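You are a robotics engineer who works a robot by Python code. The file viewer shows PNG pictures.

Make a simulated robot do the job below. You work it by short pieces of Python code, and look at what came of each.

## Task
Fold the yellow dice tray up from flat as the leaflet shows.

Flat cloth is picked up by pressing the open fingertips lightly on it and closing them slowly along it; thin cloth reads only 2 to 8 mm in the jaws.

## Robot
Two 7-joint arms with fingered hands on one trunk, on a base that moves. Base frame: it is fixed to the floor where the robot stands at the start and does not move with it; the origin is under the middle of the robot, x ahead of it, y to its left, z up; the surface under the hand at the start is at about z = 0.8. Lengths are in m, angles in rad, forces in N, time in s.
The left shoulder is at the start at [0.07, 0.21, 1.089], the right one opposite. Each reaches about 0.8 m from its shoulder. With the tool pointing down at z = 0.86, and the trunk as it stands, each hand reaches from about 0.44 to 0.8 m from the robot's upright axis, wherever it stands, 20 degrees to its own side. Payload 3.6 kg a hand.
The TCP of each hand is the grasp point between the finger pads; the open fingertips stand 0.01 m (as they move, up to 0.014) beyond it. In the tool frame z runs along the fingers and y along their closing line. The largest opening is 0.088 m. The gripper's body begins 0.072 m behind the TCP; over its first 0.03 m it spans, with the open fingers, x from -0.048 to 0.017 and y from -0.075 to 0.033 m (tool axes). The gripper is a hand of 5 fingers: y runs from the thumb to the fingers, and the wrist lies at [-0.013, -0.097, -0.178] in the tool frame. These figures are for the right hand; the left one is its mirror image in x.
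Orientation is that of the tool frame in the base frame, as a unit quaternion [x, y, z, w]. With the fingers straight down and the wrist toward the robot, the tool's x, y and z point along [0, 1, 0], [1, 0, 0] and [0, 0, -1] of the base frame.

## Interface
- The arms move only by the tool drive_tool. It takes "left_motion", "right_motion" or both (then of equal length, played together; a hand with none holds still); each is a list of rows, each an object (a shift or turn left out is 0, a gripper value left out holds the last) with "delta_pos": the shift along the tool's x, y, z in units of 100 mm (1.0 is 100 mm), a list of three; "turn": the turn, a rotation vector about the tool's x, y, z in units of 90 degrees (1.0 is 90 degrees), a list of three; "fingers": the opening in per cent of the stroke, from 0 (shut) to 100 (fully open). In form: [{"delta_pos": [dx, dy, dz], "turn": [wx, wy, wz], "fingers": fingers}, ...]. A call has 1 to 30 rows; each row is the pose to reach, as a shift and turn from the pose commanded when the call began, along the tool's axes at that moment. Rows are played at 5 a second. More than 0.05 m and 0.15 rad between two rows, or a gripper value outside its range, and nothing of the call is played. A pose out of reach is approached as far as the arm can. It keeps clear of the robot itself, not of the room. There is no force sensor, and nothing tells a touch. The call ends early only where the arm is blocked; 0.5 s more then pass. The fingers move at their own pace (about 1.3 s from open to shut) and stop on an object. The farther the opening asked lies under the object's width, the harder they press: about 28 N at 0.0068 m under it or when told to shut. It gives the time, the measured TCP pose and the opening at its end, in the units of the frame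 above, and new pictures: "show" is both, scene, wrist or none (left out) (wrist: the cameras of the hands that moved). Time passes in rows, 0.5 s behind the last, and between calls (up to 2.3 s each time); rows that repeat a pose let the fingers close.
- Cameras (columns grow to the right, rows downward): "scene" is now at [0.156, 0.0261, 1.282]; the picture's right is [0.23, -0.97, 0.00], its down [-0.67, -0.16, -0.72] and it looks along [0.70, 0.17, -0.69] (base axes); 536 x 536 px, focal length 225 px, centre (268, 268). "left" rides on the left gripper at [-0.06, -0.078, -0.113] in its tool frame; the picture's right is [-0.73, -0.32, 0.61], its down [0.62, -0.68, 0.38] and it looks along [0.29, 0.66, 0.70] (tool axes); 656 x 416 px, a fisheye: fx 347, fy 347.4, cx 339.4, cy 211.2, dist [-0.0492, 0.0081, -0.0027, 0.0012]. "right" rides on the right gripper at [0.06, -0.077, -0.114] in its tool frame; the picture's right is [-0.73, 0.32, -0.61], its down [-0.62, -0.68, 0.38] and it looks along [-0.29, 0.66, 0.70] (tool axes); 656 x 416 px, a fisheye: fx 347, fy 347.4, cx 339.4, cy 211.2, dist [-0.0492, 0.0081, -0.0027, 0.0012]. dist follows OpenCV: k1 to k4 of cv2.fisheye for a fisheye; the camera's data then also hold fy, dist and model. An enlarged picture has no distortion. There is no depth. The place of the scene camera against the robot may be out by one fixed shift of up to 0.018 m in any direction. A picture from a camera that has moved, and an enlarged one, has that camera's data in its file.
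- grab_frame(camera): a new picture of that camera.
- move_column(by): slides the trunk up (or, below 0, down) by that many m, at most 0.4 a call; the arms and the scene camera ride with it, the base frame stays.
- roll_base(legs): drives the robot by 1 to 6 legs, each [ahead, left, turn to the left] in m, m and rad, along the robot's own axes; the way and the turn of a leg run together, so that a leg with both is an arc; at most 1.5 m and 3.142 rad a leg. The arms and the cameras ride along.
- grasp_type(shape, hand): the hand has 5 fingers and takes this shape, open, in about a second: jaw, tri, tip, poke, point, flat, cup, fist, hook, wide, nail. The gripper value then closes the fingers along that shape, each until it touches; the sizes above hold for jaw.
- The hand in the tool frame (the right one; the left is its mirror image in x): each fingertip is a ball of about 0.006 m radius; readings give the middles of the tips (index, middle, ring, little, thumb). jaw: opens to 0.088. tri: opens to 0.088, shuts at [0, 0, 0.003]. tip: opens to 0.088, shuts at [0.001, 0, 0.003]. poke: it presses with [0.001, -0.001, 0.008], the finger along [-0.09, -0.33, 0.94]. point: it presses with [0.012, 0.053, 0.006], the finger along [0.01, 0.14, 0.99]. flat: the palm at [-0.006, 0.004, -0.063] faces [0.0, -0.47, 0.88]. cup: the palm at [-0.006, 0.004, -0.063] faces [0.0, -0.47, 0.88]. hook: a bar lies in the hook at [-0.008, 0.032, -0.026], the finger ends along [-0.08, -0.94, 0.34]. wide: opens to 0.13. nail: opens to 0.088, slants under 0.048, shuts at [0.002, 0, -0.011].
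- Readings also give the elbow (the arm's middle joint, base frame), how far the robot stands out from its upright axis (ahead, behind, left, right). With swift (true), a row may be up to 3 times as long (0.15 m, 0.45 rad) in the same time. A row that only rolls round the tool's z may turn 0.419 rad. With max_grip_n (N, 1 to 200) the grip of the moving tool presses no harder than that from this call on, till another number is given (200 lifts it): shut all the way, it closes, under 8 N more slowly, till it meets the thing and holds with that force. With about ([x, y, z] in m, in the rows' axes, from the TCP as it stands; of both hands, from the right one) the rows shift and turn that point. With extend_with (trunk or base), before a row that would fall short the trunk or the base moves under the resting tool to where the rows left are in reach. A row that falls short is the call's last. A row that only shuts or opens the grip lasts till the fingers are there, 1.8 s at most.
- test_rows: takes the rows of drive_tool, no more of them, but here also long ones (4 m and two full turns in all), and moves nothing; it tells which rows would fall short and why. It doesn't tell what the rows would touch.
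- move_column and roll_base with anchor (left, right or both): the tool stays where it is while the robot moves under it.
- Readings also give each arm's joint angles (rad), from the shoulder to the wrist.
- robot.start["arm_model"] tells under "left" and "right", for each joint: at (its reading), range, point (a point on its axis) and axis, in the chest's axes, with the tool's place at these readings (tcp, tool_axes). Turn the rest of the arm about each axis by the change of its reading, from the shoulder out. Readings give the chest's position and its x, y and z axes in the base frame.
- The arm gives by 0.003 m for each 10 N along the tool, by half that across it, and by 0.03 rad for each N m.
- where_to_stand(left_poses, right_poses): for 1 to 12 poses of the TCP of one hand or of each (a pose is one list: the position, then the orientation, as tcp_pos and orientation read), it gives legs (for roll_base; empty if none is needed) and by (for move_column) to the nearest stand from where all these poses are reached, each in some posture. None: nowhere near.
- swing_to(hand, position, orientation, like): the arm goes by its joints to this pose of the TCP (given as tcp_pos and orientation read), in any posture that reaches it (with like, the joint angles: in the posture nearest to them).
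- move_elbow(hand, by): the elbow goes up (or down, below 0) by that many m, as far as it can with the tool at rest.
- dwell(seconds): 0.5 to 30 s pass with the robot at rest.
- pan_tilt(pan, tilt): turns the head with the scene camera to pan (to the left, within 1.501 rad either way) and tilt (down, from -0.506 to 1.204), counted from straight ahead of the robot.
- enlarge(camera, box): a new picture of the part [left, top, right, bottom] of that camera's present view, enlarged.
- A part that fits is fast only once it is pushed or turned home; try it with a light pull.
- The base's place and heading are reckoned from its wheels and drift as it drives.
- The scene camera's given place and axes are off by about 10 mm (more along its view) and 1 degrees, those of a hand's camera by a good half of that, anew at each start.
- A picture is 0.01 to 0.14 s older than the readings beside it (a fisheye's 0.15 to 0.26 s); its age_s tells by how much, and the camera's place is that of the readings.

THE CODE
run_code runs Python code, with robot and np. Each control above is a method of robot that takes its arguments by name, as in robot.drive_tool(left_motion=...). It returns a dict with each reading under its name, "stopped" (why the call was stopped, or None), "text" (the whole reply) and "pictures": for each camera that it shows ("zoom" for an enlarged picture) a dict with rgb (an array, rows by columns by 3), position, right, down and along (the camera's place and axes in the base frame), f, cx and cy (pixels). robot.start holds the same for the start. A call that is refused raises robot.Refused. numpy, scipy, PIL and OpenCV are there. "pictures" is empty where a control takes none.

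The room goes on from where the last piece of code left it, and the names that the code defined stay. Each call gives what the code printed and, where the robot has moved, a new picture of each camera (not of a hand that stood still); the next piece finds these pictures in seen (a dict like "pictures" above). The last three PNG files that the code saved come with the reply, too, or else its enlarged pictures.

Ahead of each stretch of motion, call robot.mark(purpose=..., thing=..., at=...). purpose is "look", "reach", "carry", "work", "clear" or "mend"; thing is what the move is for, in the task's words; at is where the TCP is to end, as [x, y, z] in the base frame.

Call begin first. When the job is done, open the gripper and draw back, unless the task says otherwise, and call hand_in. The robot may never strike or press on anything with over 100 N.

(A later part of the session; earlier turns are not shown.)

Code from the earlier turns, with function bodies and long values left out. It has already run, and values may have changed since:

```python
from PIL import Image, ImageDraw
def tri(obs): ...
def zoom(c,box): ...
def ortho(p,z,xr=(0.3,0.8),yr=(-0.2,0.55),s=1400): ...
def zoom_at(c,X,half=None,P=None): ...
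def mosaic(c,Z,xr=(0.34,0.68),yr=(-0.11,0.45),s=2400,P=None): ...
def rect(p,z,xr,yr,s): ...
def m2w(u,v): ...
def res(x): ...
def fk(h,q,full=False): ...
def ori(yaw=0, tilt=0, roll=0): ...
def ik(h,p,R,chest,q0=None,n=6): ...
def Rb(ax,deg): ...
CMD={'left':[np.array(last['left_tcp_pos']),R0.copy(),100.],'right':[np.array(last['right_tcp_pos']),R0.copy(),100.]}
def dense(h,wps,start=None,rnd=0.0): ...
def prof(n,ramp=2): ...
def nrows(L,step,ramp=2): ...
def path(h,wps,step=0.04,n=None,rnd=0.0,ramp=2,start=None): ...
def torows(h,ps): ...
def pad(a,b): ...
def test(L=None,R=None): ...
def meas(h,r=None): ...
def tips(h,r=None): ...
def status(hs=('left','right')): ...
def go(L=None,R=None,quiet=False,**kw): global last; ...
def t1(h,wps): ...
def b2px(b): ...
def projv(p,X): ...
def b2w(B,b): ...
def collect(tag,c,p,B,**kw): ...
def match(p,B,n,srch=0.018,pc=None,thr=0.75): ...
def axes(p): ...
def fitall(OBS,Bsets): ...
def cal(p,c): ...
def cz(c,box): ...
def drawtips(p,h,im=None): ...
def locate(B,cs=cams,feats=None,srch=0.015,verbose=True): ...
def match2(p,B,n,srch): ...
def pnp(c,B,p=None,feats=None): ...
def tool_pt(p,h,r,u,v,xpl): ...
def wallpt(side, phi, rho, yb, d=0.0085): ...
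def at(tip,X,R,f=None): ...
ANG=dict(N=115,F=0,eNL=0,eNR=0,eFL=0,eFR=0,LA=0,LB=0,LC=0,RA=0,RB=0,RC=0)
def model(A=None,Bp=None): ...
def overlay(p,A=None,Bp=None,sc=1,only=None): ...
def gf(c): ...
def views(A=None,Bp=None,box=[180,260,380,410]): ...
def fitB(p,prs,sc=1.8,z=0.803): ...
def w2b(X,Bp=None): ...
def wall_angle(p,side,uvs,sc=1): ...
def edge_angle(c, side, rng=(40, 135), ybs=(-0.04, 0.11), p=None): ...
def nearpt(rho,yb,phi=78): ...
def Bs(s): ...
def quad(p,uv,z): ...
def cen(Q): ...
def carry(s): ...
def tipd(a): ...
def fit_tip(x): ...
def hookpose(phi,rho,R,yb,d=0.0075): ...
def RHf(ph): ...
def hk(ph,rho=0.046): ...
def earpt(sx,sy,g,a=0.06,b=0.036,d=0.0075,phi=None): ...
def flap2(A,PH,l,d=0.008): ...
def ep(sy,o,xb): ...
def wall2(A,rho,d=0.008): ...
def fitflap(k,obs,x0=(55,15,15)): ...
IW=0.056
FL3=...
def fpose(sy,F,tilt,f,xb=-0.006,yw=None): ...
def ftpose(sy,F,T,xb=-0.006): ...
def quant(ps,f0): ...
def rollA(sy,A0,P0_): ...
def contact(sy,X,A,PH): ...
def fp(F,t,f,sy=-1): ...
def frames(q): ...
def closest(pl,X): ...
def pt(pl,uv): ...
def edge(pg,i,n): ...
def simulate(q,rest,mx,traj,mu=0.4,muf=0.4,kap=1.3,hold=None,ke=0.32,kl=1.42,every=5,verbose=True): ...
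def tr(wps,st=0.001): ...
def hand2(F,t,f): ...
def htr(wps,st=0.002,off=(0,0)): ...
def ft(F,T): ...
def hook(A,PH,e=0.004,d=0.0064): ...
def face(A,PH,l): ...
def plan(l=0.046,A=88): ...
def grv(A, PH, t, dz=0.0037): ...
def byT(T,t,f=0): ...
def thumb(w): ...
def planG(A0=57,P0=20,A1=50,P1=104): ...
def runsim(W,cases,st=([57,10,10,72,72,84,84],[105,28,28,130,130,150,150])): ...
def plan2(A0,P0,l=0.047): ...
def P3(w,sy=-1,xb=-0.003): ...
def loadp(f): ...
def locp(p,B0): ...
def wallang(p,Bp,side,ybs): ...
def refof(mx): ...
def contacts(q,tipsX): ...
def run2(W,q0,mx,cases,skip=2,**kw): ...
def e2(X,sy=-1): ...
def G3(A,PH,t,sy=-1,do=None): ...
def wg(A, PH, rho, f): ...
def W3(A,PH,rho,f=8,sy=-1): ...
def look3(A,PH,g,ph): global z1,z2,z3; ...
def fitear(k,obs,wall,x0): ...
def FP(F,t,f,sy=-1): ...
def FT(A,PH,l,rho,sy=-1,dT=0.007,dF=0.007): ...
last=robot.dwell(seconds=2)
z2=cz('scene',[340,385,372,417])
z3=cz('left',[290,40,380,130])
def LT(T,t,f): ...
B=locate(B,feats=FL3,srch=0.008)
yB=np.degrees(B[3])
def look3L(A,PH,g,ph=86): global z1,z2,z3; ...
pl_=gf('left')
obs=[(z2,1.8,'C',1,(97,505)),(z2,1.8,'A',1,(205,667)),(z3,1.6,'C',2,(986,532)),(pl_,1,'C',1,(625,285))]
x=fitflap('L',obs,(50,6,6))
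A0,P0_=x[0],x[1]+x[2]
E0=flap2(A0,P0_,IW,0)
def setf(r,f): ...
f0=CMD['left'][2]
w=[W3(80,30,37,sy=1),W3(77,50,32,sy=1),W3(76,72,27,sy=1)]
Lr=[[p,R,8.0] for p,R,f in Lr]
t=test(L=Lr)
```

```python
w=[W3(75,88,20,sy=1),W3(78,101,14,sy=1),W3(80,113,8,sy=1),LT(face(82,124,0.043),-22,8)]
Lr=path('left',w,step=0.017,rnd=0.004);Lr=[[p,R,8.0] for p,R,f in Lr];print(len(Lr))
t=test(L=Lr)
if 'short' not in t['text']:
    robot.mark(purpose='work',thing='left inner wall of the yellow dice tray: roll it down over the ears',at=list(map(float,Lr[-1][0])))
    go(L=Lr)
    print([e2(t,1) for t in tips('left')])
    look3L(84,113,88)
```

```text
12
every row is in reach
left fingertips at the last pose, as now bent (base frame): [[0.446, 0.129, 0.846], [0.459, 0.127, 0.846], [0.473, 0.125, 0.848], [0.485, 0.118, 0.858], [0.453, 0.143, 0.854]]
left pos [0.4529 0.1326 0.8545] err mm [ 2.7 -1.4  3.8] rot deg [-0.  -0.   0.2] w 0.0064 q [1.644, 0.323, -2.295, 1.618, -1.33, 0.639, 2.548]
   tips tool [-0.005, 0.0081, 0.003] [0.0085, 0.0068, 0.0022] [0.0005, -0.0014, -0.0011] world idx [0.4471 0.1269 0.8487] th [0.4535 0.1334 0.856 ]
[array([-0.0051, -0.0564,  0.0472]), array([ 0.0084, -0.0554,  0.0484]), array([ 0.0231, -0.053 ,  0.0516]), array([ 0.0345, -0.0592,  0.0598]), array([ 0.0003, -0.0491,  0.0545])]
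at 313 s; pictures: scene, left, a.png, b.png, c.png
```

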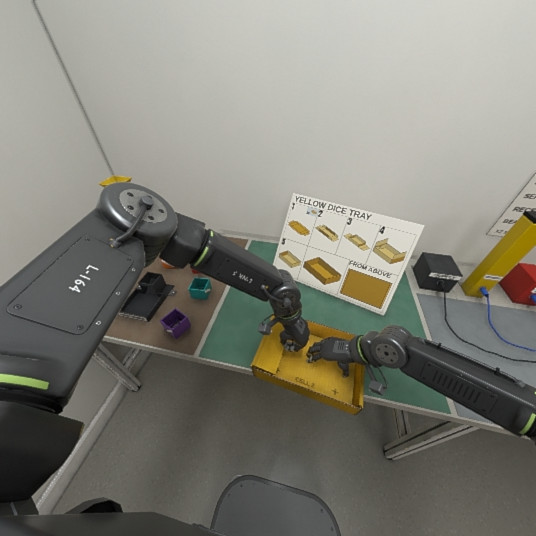

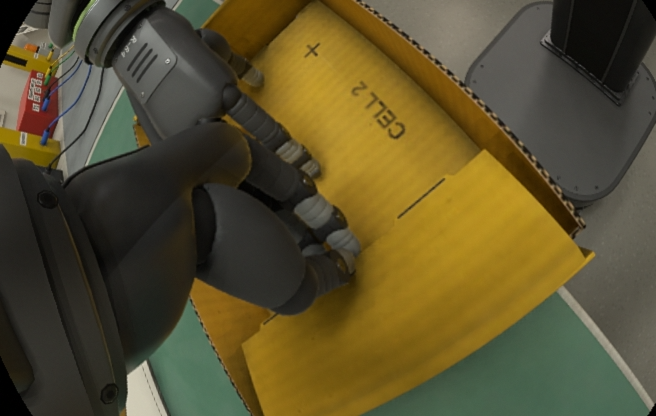

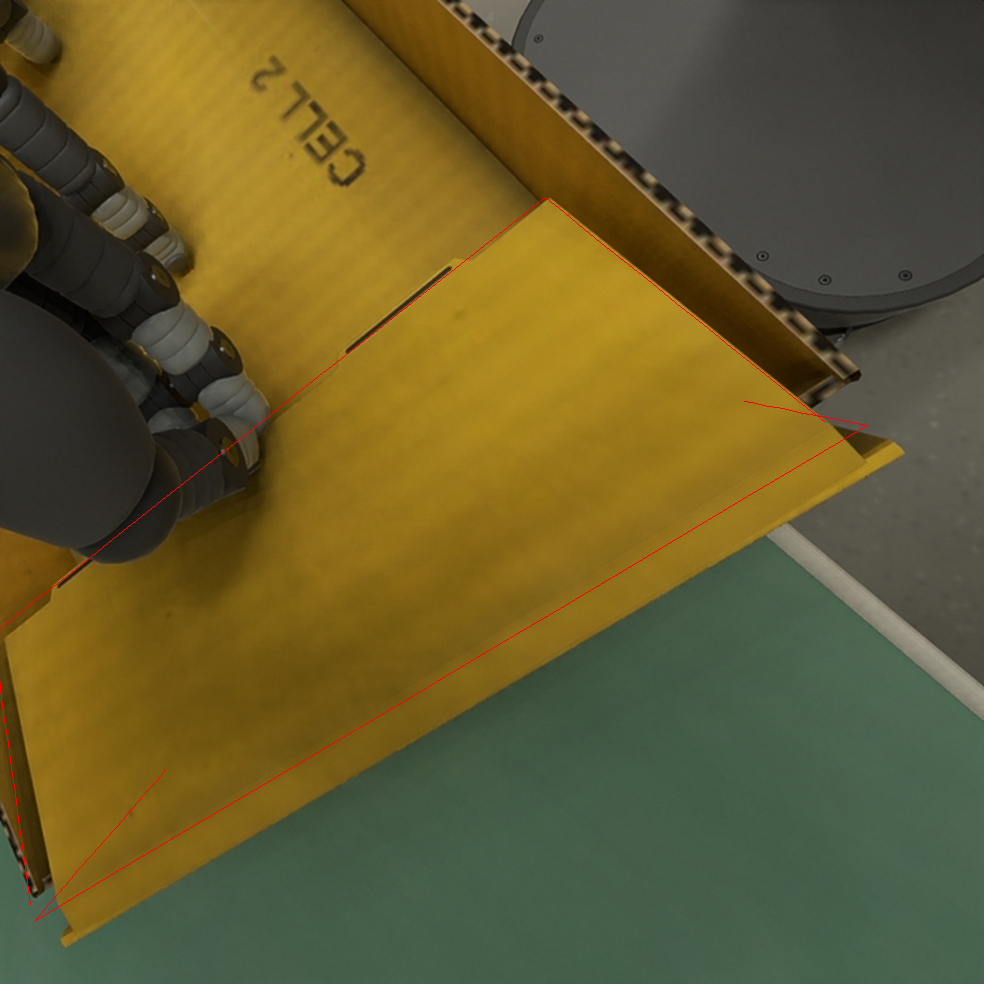

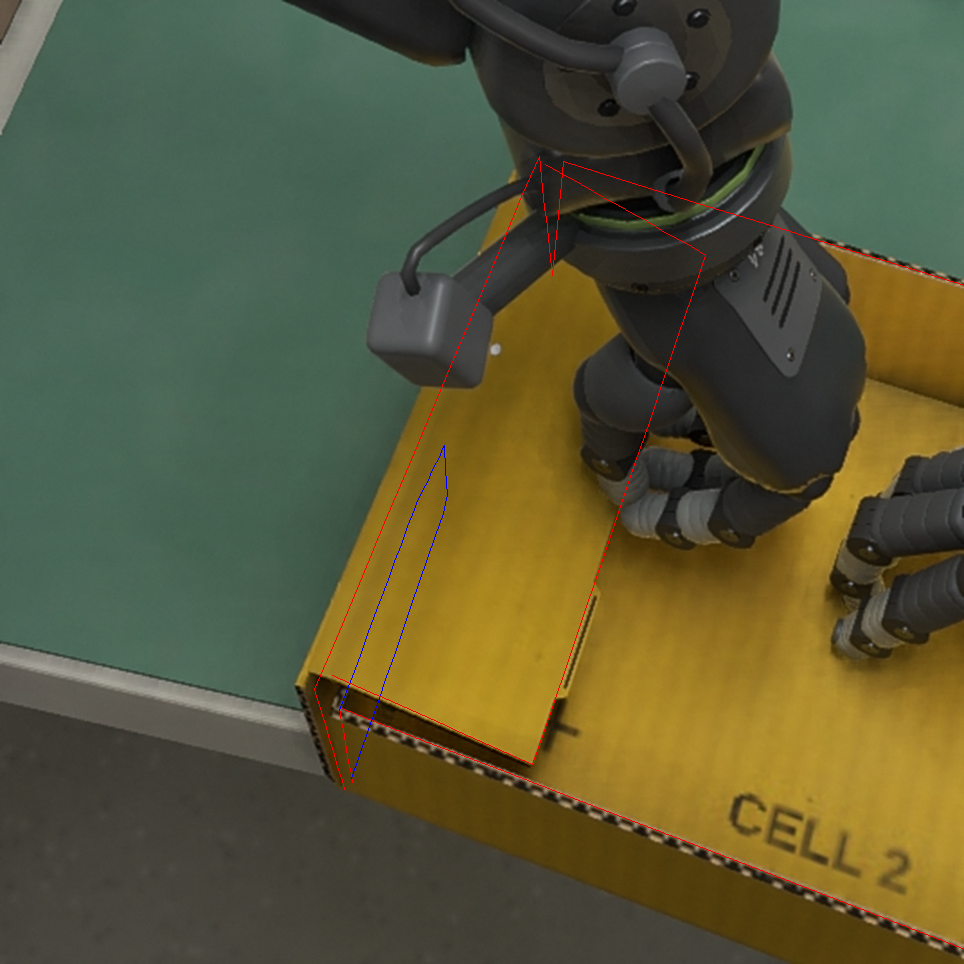

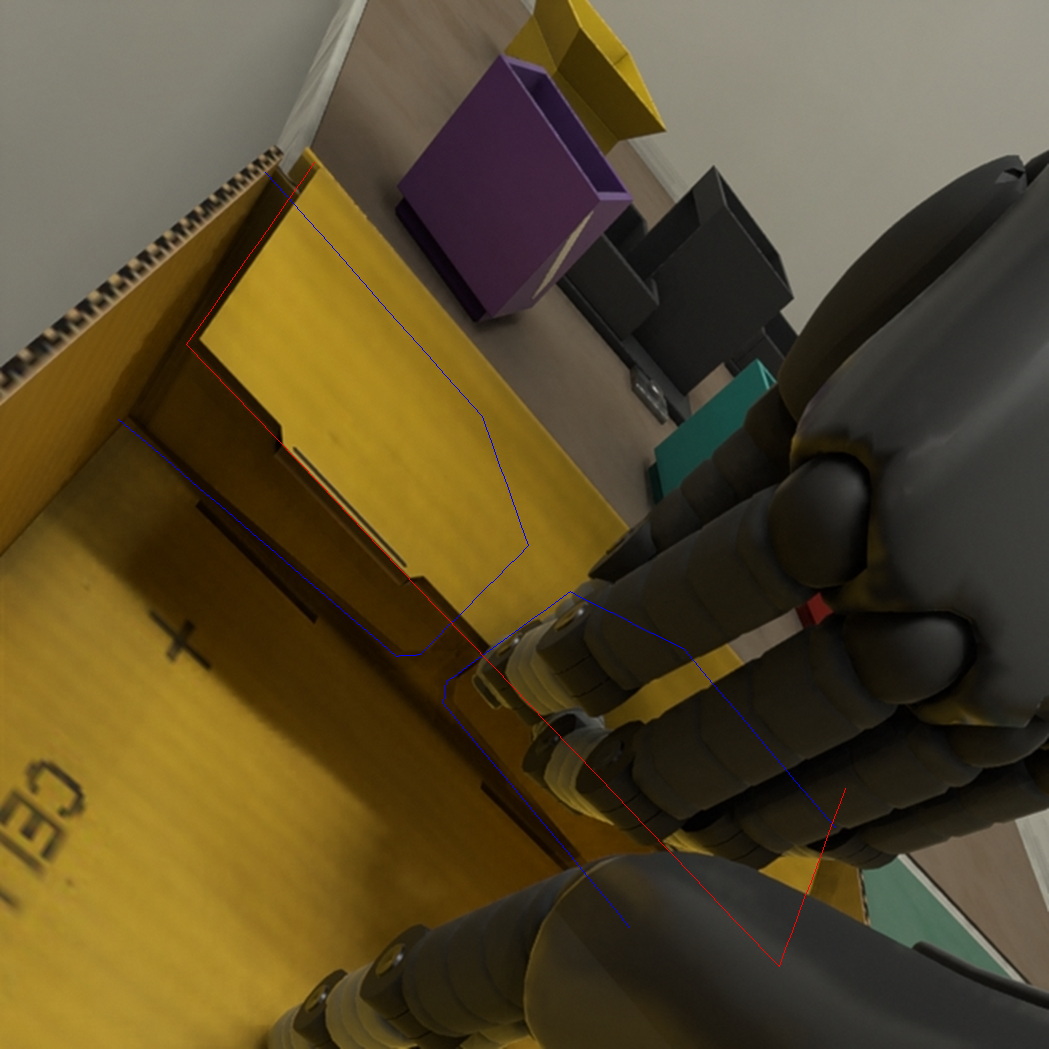

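```python
def LF(F,t,f): return FP(F,t,f,1)
w1=[LT(flap2(76,98,0.046,0.0075),-8,8),LT(flap2(69,80,0.047,0.0075),8,8),LT(flap2(60,62,0.048,0.0075),22,8)]
L1=[[p,R,8.0] for p,R,f in path('left',w1,step=0.024,rnd=0.006)]
w2=[LF((0.004,0.128),28,16),LF((0.034,0.126),33,45),LF((0.043,0.108),35,75),LF((0.040,0.101),35,78)]
Lr=quant(path('left',w1+w2,step=0.024,rnd=0.008),8.0)
for r in Lr: print(e2(r[0]+r[1]@np.array([0,0.0065+0.0435*r[2]/100,0.003]),1)[1:],e2(r[0]+r[1]@np.array([0,-0.0065-0.0435*r[2]/100,0.003]),1)[1:],round(r[2]))
t=test(L=Lr)
if 'short' not in t['text']:
    robot.mark(purpose='mend',thing='left inner wall of the yellow dice tray: let the creased flap up and bring the fingers to its outer face',at=list(map(float,Lr[-1][0])))
    go(L=Lr)
    print([e2(t,1) for t in tips('left')])
    look3L(56,56,82)
```

```text
[-0.0568  0.0454] [-0.0381  0.0525] 8
[-0.0562  0.051 ] [-0.0372  0.0572] 8
[-0.0553  0.0594] [-0.0359  0.0642] 8
[-0.0543  0.0678] [-0.0346  0.0713] 8
[-0.0517  0.0748] [-0.0318  0.0769] 8
[-0.0475  0.0805] [-0.0275  0.0811] 8
[-0.0432  0.0861] [-0.0233  0.0854] 8
[-0.0389  0.0918] [-0.019   0.0896] 8
[-0.0325  0.0967] [-0.0129  0.0932] 8
[-0.0243  0.101 ] [-0.005   0.0962] 8
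[-0.016   0.1054] [0.0029 0.0992] 8
[-0.0074  0.1108] [0.0111 0.1033] 8
[0.0005 0.1221] [0.0228 0.1111] 14
[0.0131 0.1271] [0.0433 0.11  ] 25
[0.0294 0.1255] [0.0706 0.0995] 41
[0.0387 0.1162] [0.0934 0.0792] 61
[0.0404 0.1073] [0.1046 0.0623] 75
[0.041  0.1003] [0.1052 0.0553] 75
every row is in reach
left fingertips at the last pose, as now bent (base frame): [[0.462, 0.248, 0.885], [0.476, 0.246, 0.886], [0.49, 0.247, 0.888], [0.503, 0.249, 0.897], [0.47, 0.265, 0.874]]
left pos [0.4702 0.2581 0.8826] err mm [2.9 1.5 0.8] rot deg [-0.1 -0.1 -0.1] w 0.0654 q [1.0, 0.848, -1.532, 1.14, -0.386, 1.255, 1.122]
   tips tool [-0.0044, 0.0389, 0.0046] [0.0101, 0.0393, 0.0046] [-0.0004, -0.0395, 0.0017] world idx [0.461  0.2246 0.9012] th [0.4742 0.2892 0.8585]
[array([-0.0048,  0.0423,  0.0997]), array([0.0097, 0.0419, 0.1   ]), array([0.0222, 0.0447, 0.1049]), array([0.0344, 0.0521, 0.1131]), array([-0.0006,  0.1081,  0.057 ])]
at 319 s; pictures: scene, left, a.png, b.png, c.png
```

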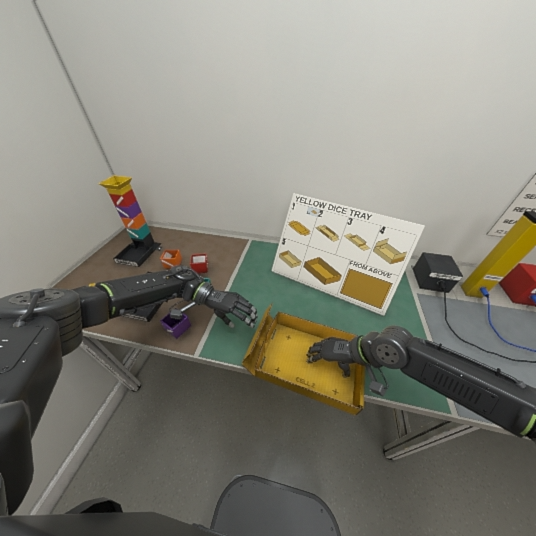

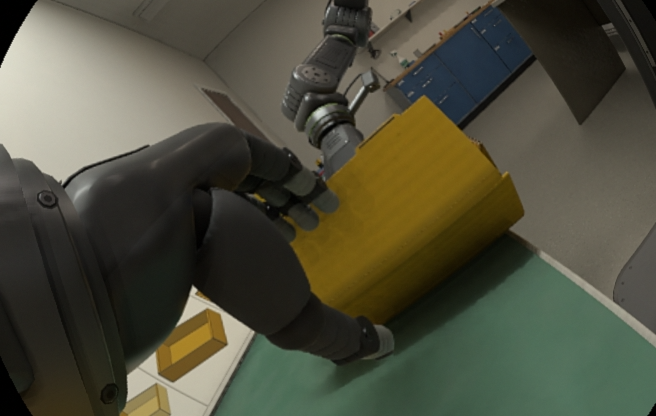

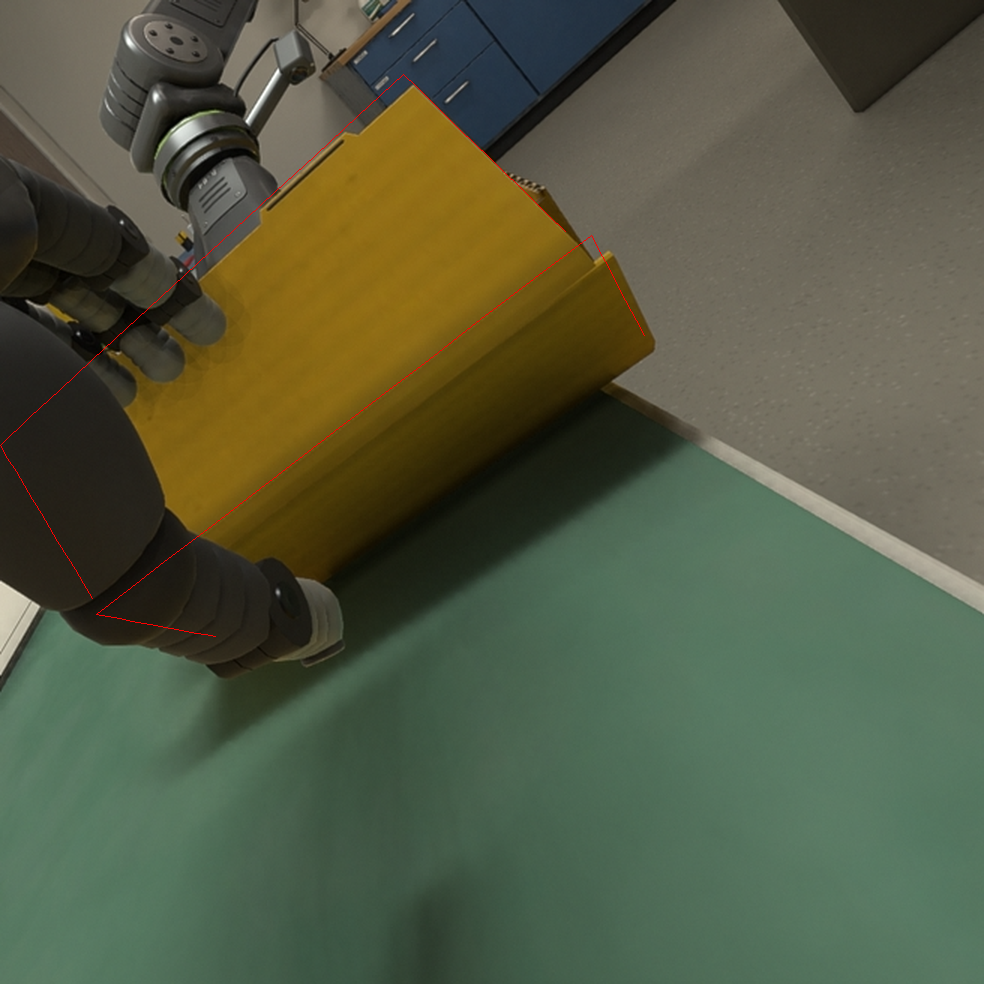

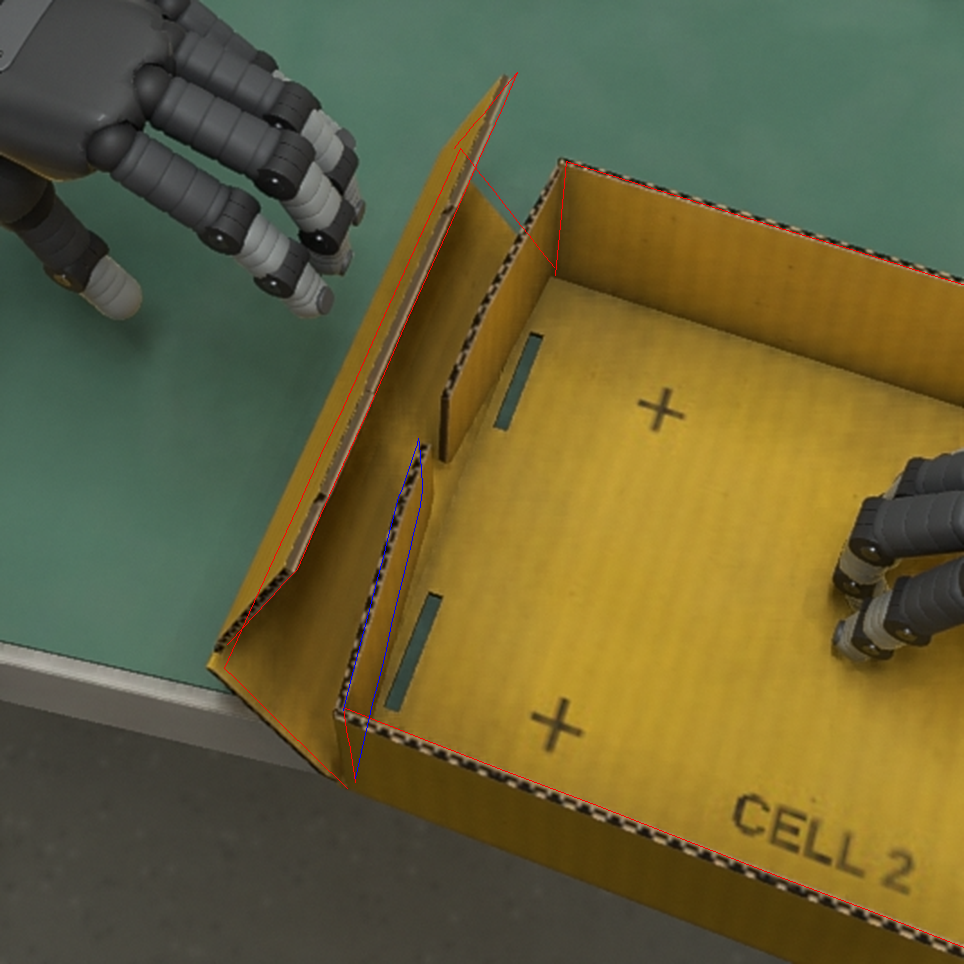

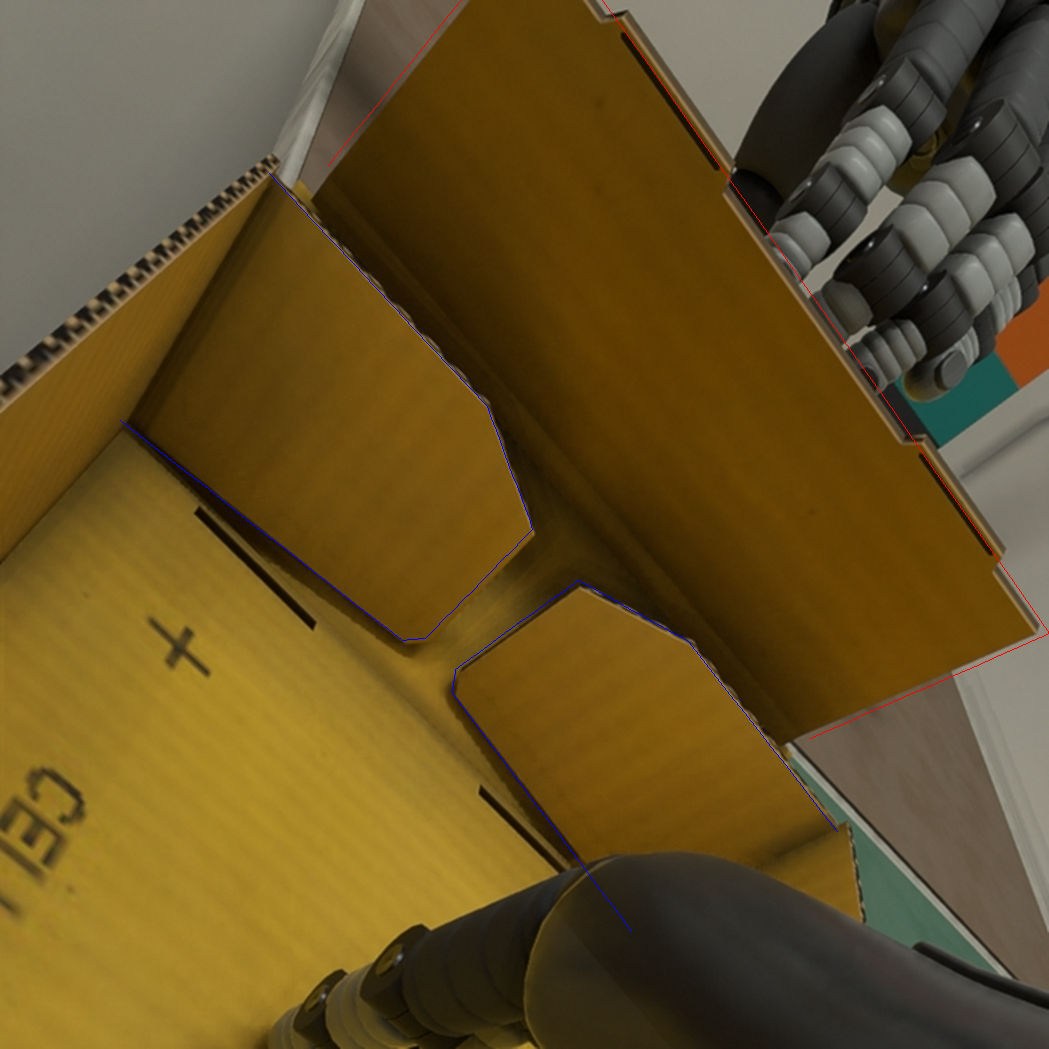

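```python
w=[LF(face(52,61,0.0485),35,75),LF(face(66,64,0.0475),34,75),LF(face(75,75,0.046),32,75),LF(face(79,91,0.0445),28,70),LF(face(82,107,0.043),22,66),LF(face(85,125,0.042),15,62)]
Lr=quant(path('left',w,step=0.018,rnd=0.005),CMD['left'][2])
for r in Lr: print(e2(r[0]+r[1]@np.array([0,0.0065+0.0435*r[2]/100,0.003]),1)[1:],e2(r[0]+r[1]@np.array([0,-0.0065-0.0435*r[2]/100,0.003]),1)[1:],round(r[2]))
t=test(L=Lr)
if 'short' not in t['text']:
    robot.mark(purpose='work',thing='left inner wall of the yellow dice tray: roll it down over the ears',at=list(map(float,Lr[-1][0])))
    go(L=Lr)
    print([e2(t,1) for t in tips('left')])
    look3L(86,118,88)
```

```text
[0.0356 0.1003] [0.0998 0.0553] 75
[0.0248 0.1004] [0.089  0.0555] 75
[0.0084 0.1009] [0.073  0.0567] 75
[-0.0078  0.0986] [0.0576 0.0555] 75
[-0.0226  0.0919] [0.0439 0.0505] 75
[-0.0328  0.083 ] [0.0357 0.0449] 75
[-0.0361  0.0741] [0.0293 0.0418] 69
[-0.0392  0.0675] [0.0277 0.0385] 69
[-0.0412  0.0611] [0.027  0.0354] 69
[-0.04    0.0541] [0.0251 0.0332] 64
[-0.0405  0.05  ] [0.0253 0.0313] 64
[-0.0407  0.048 ] [0.0253 0.0303] 64
every row is in reach
left fingertips at the last pose, as now bent (base frame): [[0.447, 0.139, 0.851], [0.462, 0.137, 0.851], [0.475, 0.136, 0.855], [0.487, 0.136, 0.867], [0.462, 0.214, 0.832]]
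left pos [0.4587 0.1776 0.8455] err mm [2.7 2.  2. ] rot deg [-0.1  0.1 -0.2] w 0.057 q [1.162, 0.757, -1.766, 1.443, -0.726, 0.782, 1.496]
   tips tool [-0.0053, 0.0343, 0.0024] [0.0086, 0.0349, 0.0031] [-0.0004, -0.0358, 0.0029] world idx [0.4487 0.1449 0.8521] th [0.4631 0.2111 0.8334]
[array([-0.006 , -0.0383,  0.0506]), array([ 0.0079, -0.0391,  0.0501]), array([ 0.022 , -0.0392,  0.0532]), array([ 0.0345, -0.038 ,  0.0639]), array([-0.0009,  0.0292,  0.0319])]
at 324 s; pictures: scene, left, a.png, b.png, c.png
```

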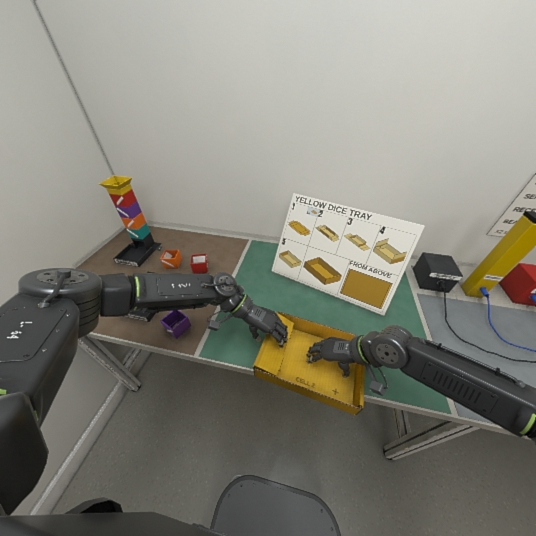

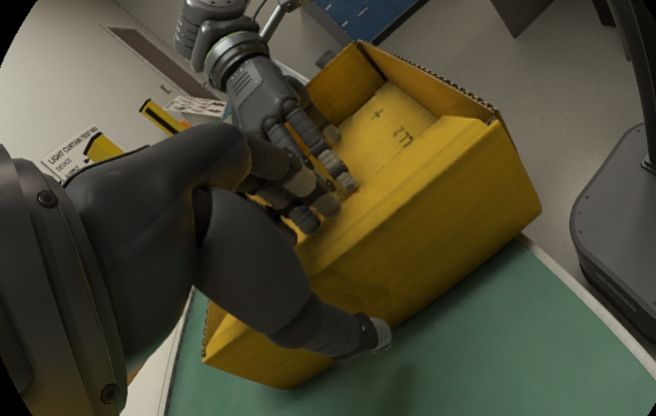

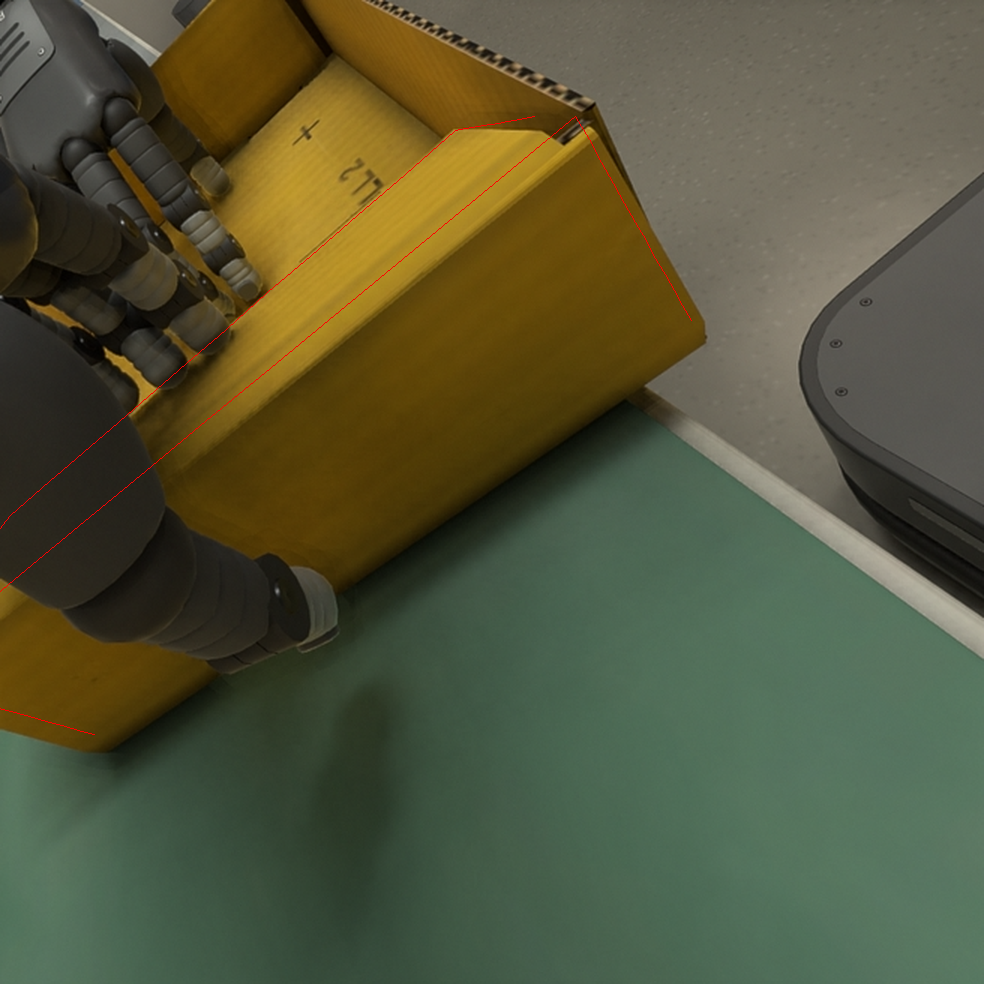

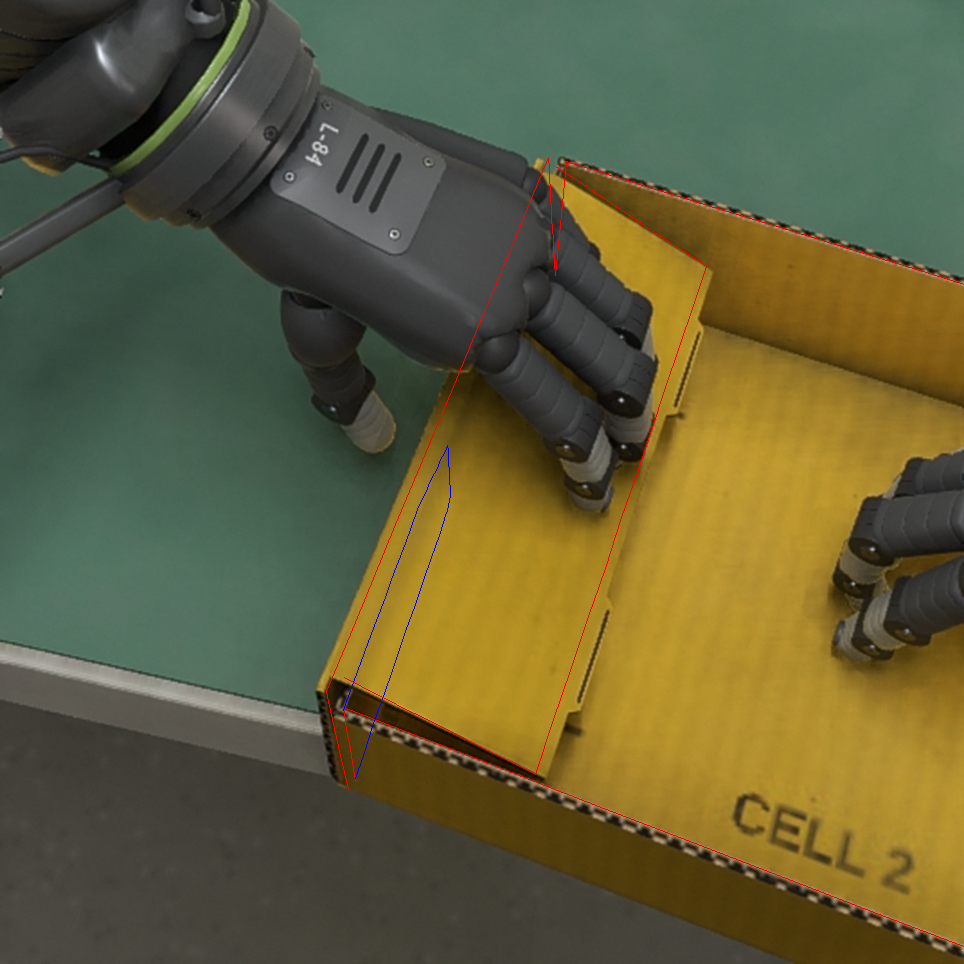

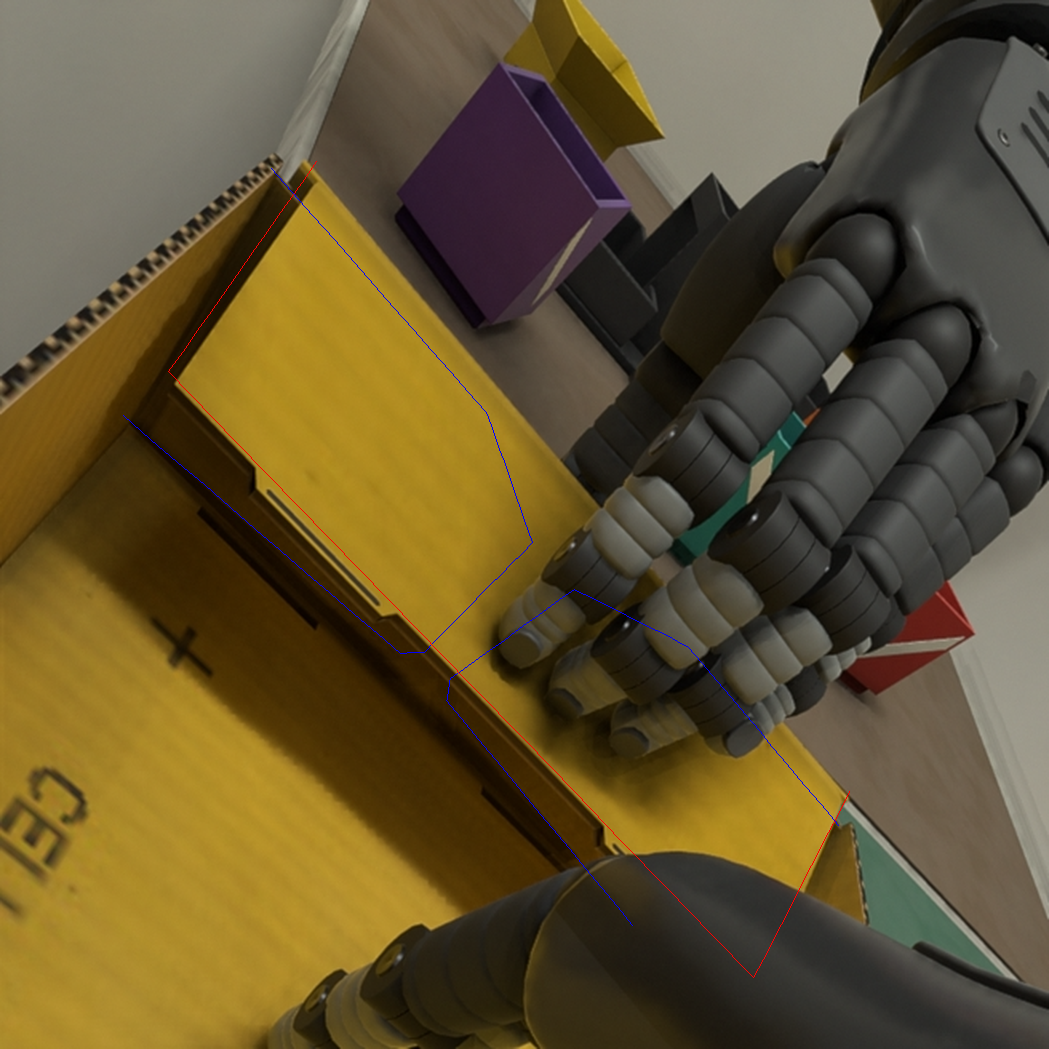

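```python
oL=np.array([-0.002,-0.0015,-0.001])
w=[FT(86,132,0.042,0.031,1,dT=0.011),FT(88,146,0.040,0.028,1),FT(89,160,0.039,0.025,1),FT(90,172,0.038,0.0225,1),FT(90,180,0.038,0.0215,1)]
w=[(p+oL,R,f) for p,R,f in w]
Lr=quant(path('left',w,n=12,ramp=2),CMD['left'][2]);Lr+=[[Lr[-1][0],Lr[-1][1],0.0]]
t=test(L=Lr)
def tabs(side='L'):
    Image.fromarray(cz('right',[315,40,375,100])['rgb']).save('c.png')
    Image.fromarray(cz('scene',[245,350,277,382])['rgb']).save('b.png')
if 'short' not in t['text']:
    robot.mark(purpose='work',thing='left inner wall of the yellow dice tray: press it out against the ears so the tabs drop into the slots',at=list(map(float,Lr[-1][0])))
    go(L=Lr)
    for i in range(4):
        if last['left_gripper_width']<0.0128: break
        last=robot.dwell(seconds=1.5);print(last['t'],last['left_gripper_width'])
    print([e2(t,1) for t in tips('left')])
    tabs()
```

```text
every row is in reach
left fingertips at the last pose, as now bent (base frame): [[0.446, 0.146, 0.823], [0.46, 0.144, 0.823], [0.474, 0.141, 0.826], [0.485, 0.137, 0.837], [0.461, 0.213, 0.823]]
left pos [0.4552 0.1775 0.827 ] err mm [ 0.7 -0.5  2.1] rot deg [-0.1  0.3  0.2] w 0.0274 q [1.377, 0.66, -2.056, 1.531, -0.955, 0.62, 1.829]
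   tips tool [-0.0043, 0.0216, 0.0033] [0.0089, 0.0222, 0.0028] [-0.0003, -0.0149, 0.0016] world idx [0.448  0.1567 0.8236] th [0.4569 0.1923 0.8255]
331.4 0.0204
332.9 0.0185
334.4 0.0154
335.9 0.0105
[array([-0.011 , -0.0133,  0.022 ]), array([ 0.005 , -0.0144,  0.0222]), array([ 0.0196, -0.0144,  0.0258]), array([ 0.0314, -0.0157,  0.0337]), array([-0.0045,  0.002 ,  0.0227])]
at 336 s; pictures: scene, right, left, c.png, b.png
```

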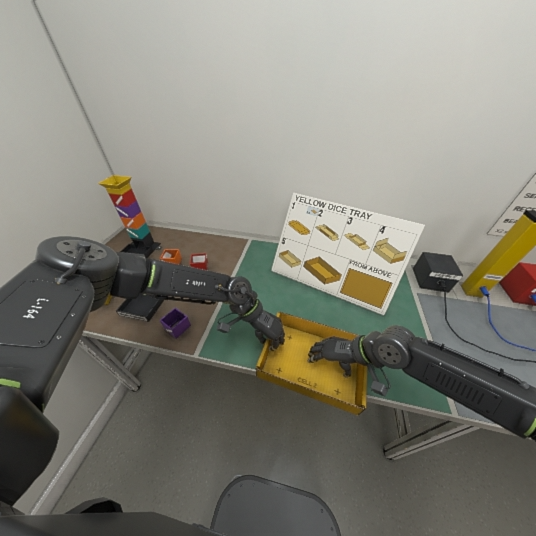

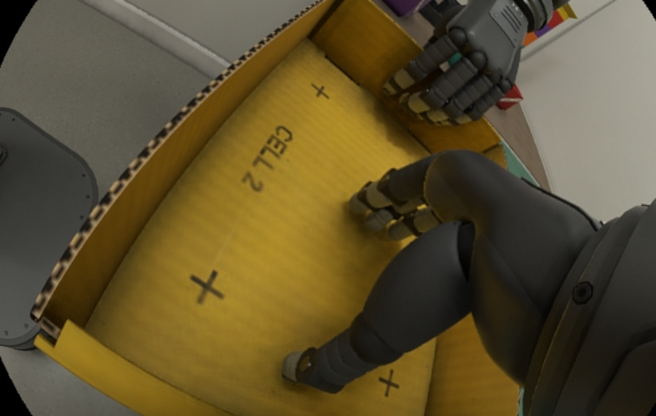

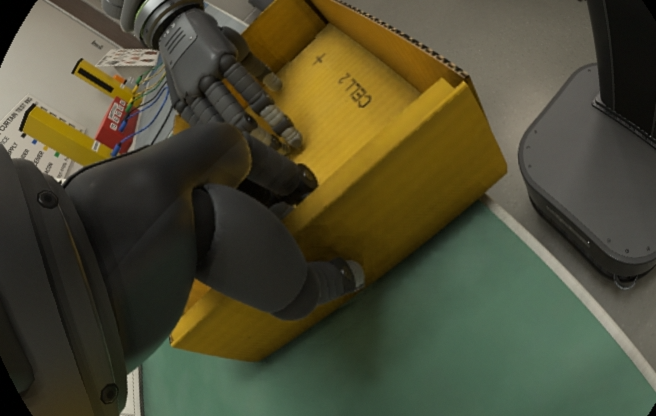

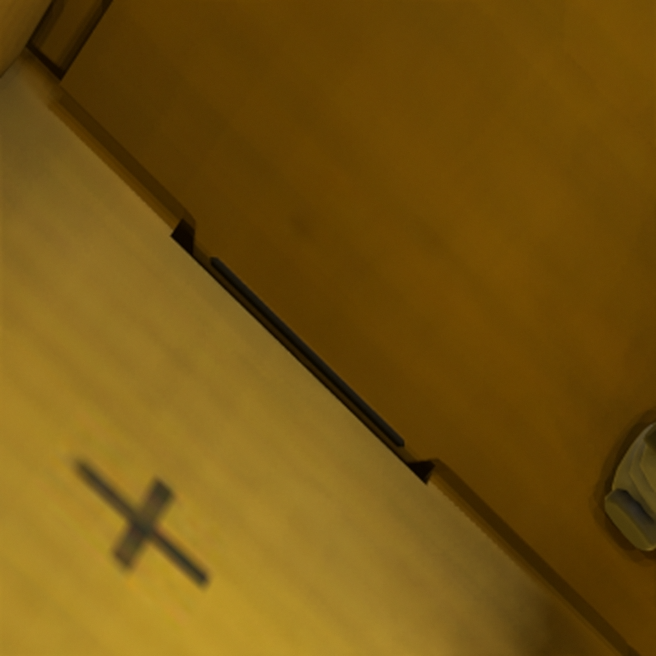

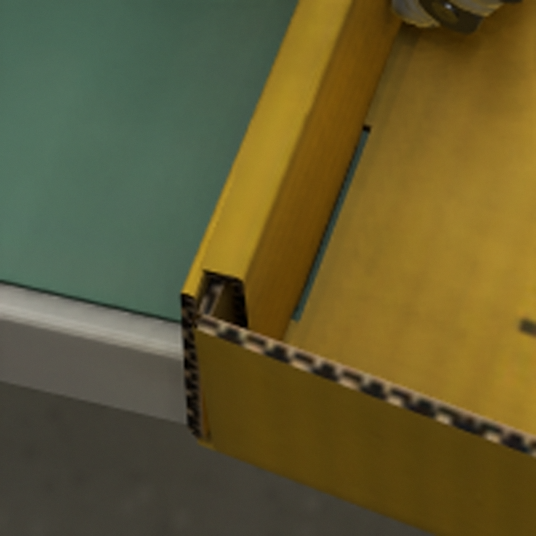

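```python
pN,RN,f=CMD['left']
Lr=path('left',[(pN+[0,0,-0.0105],ori(-90+yB,-7),0)],n=6);Lr=[[a,b,0.0] for a,b,c in Lr];Lr+=[Lr[-1]]
robot.mark(purpose='work',thing='left inner wall of the yellow dice tray: press it down so the tabs click into the slots',at=list(map(float,Lr[-1][0])))
go(L=Lr)
B=locate(B,feats=FL3,srch=0.008);yB=np.degrees(B[3])
print([e2(t,1) for t in tips('left')])
Image.fromarray(cz('right',[395,105,455,165])['rgb']).save('a.png');tabs()
```

```text
left pos [0.4556 0.1796 0.8244] err mm [ 1.1  1.6 10. ] rot deg [-0.2 -0.1 -0. ] w 0.0123 q [1.456, 0.592, -2.166, 1.55, -1.056, 0.578, 1.99]
   tips tool [-0.0033, 0.0089, 0.0007] [0.0091, 0.0104, -0.0002] [-0.0005, -0.0067, 0.0016] world idx [0.4511 0.1714 0.8226] th [0.4561 0.1864 0.8236]
B [ 0.4427  0.0535 -0.1311] deg -7.51 inl 4 of 5 [('s:cNL', 0.8), ('s:cNR', 0.8), ('l:cNR', 3.8), ('r:cNL', 0.6), ('r:cNR', 0.3)]
[array([-0.0071, -0.0096,  0.0211]), array([ 0.0053, -0.0113,  0.0219]), array([ 0.0195, -0.0113,  0.0225]), array([ 0.0317, -0.0143,  0.0319]), array([-0.0042,  0.006 ,  0.0221])]
at 340 s; pictures: scene, right, left, a.png, c.png, b.png
```

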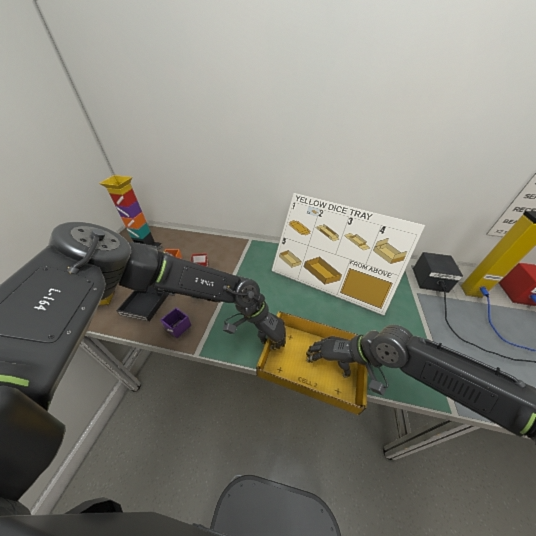

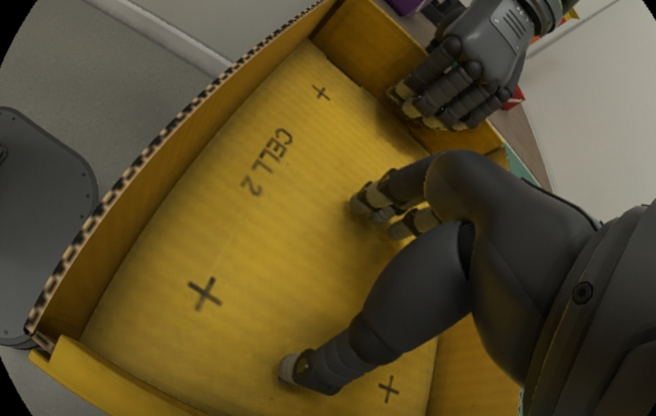

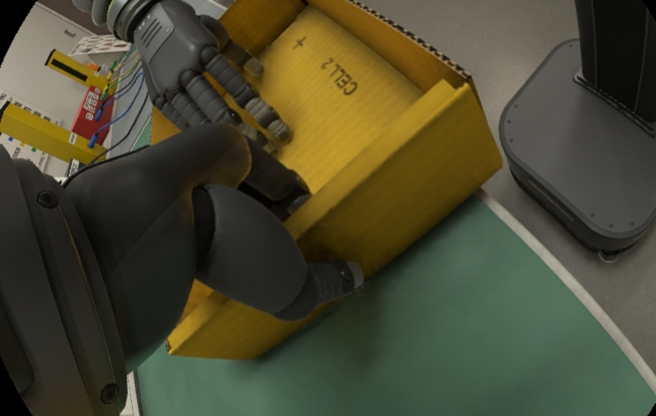

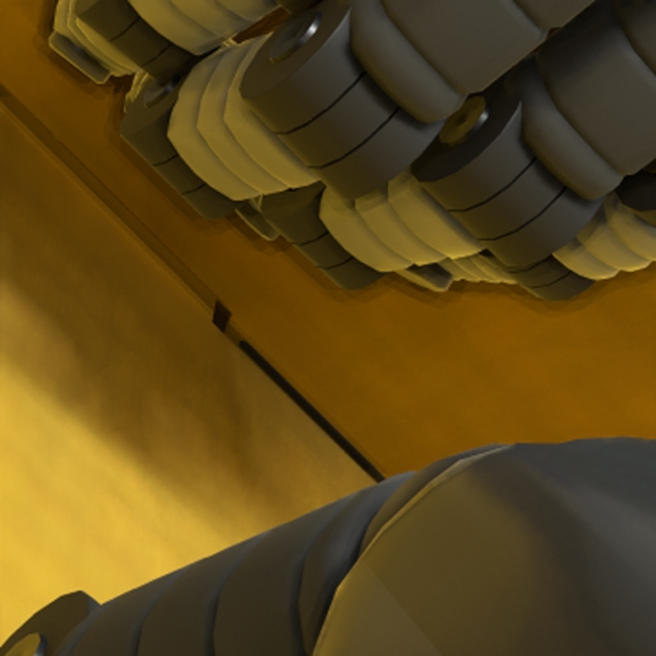

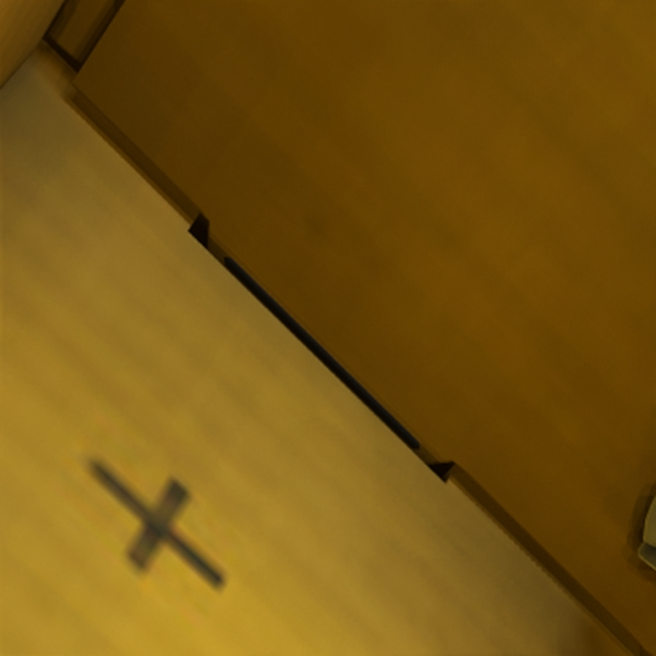

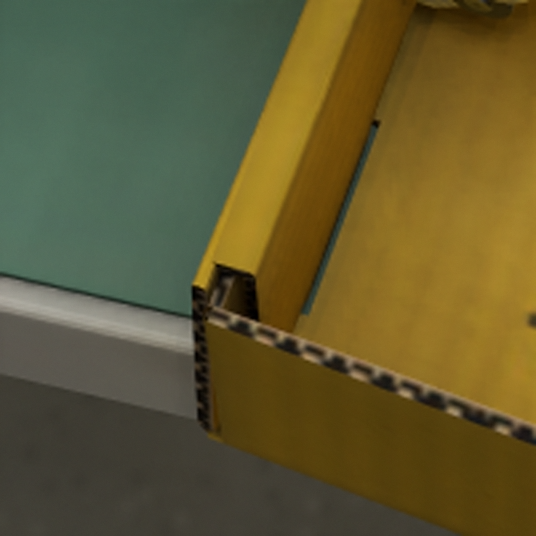

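```python
ANG.update(RA=87,RB=93,RC=90,LA=88,LB=92,LC=90,N=87,F=87,eNL=90,eFL=90,eNR=90,eFR=90)
za=cz('right',[5,300,105,400]);overlay(za,sc=1.5,only=['RA','RB','RC']).save('a.png')
zb=cz('left',[250,0,340,90]);Image.fromarray(zb['rgb']).resize((984,984),Image.LANCZOS).save('b.png')
zc=cz('scene',[250,358,272,380]);overlay(zc,sc=1.8,only=['LA','LB','LC']).save('c.png')
```

```text
at 344 s; pictures: a.png, b.png, c.png
```

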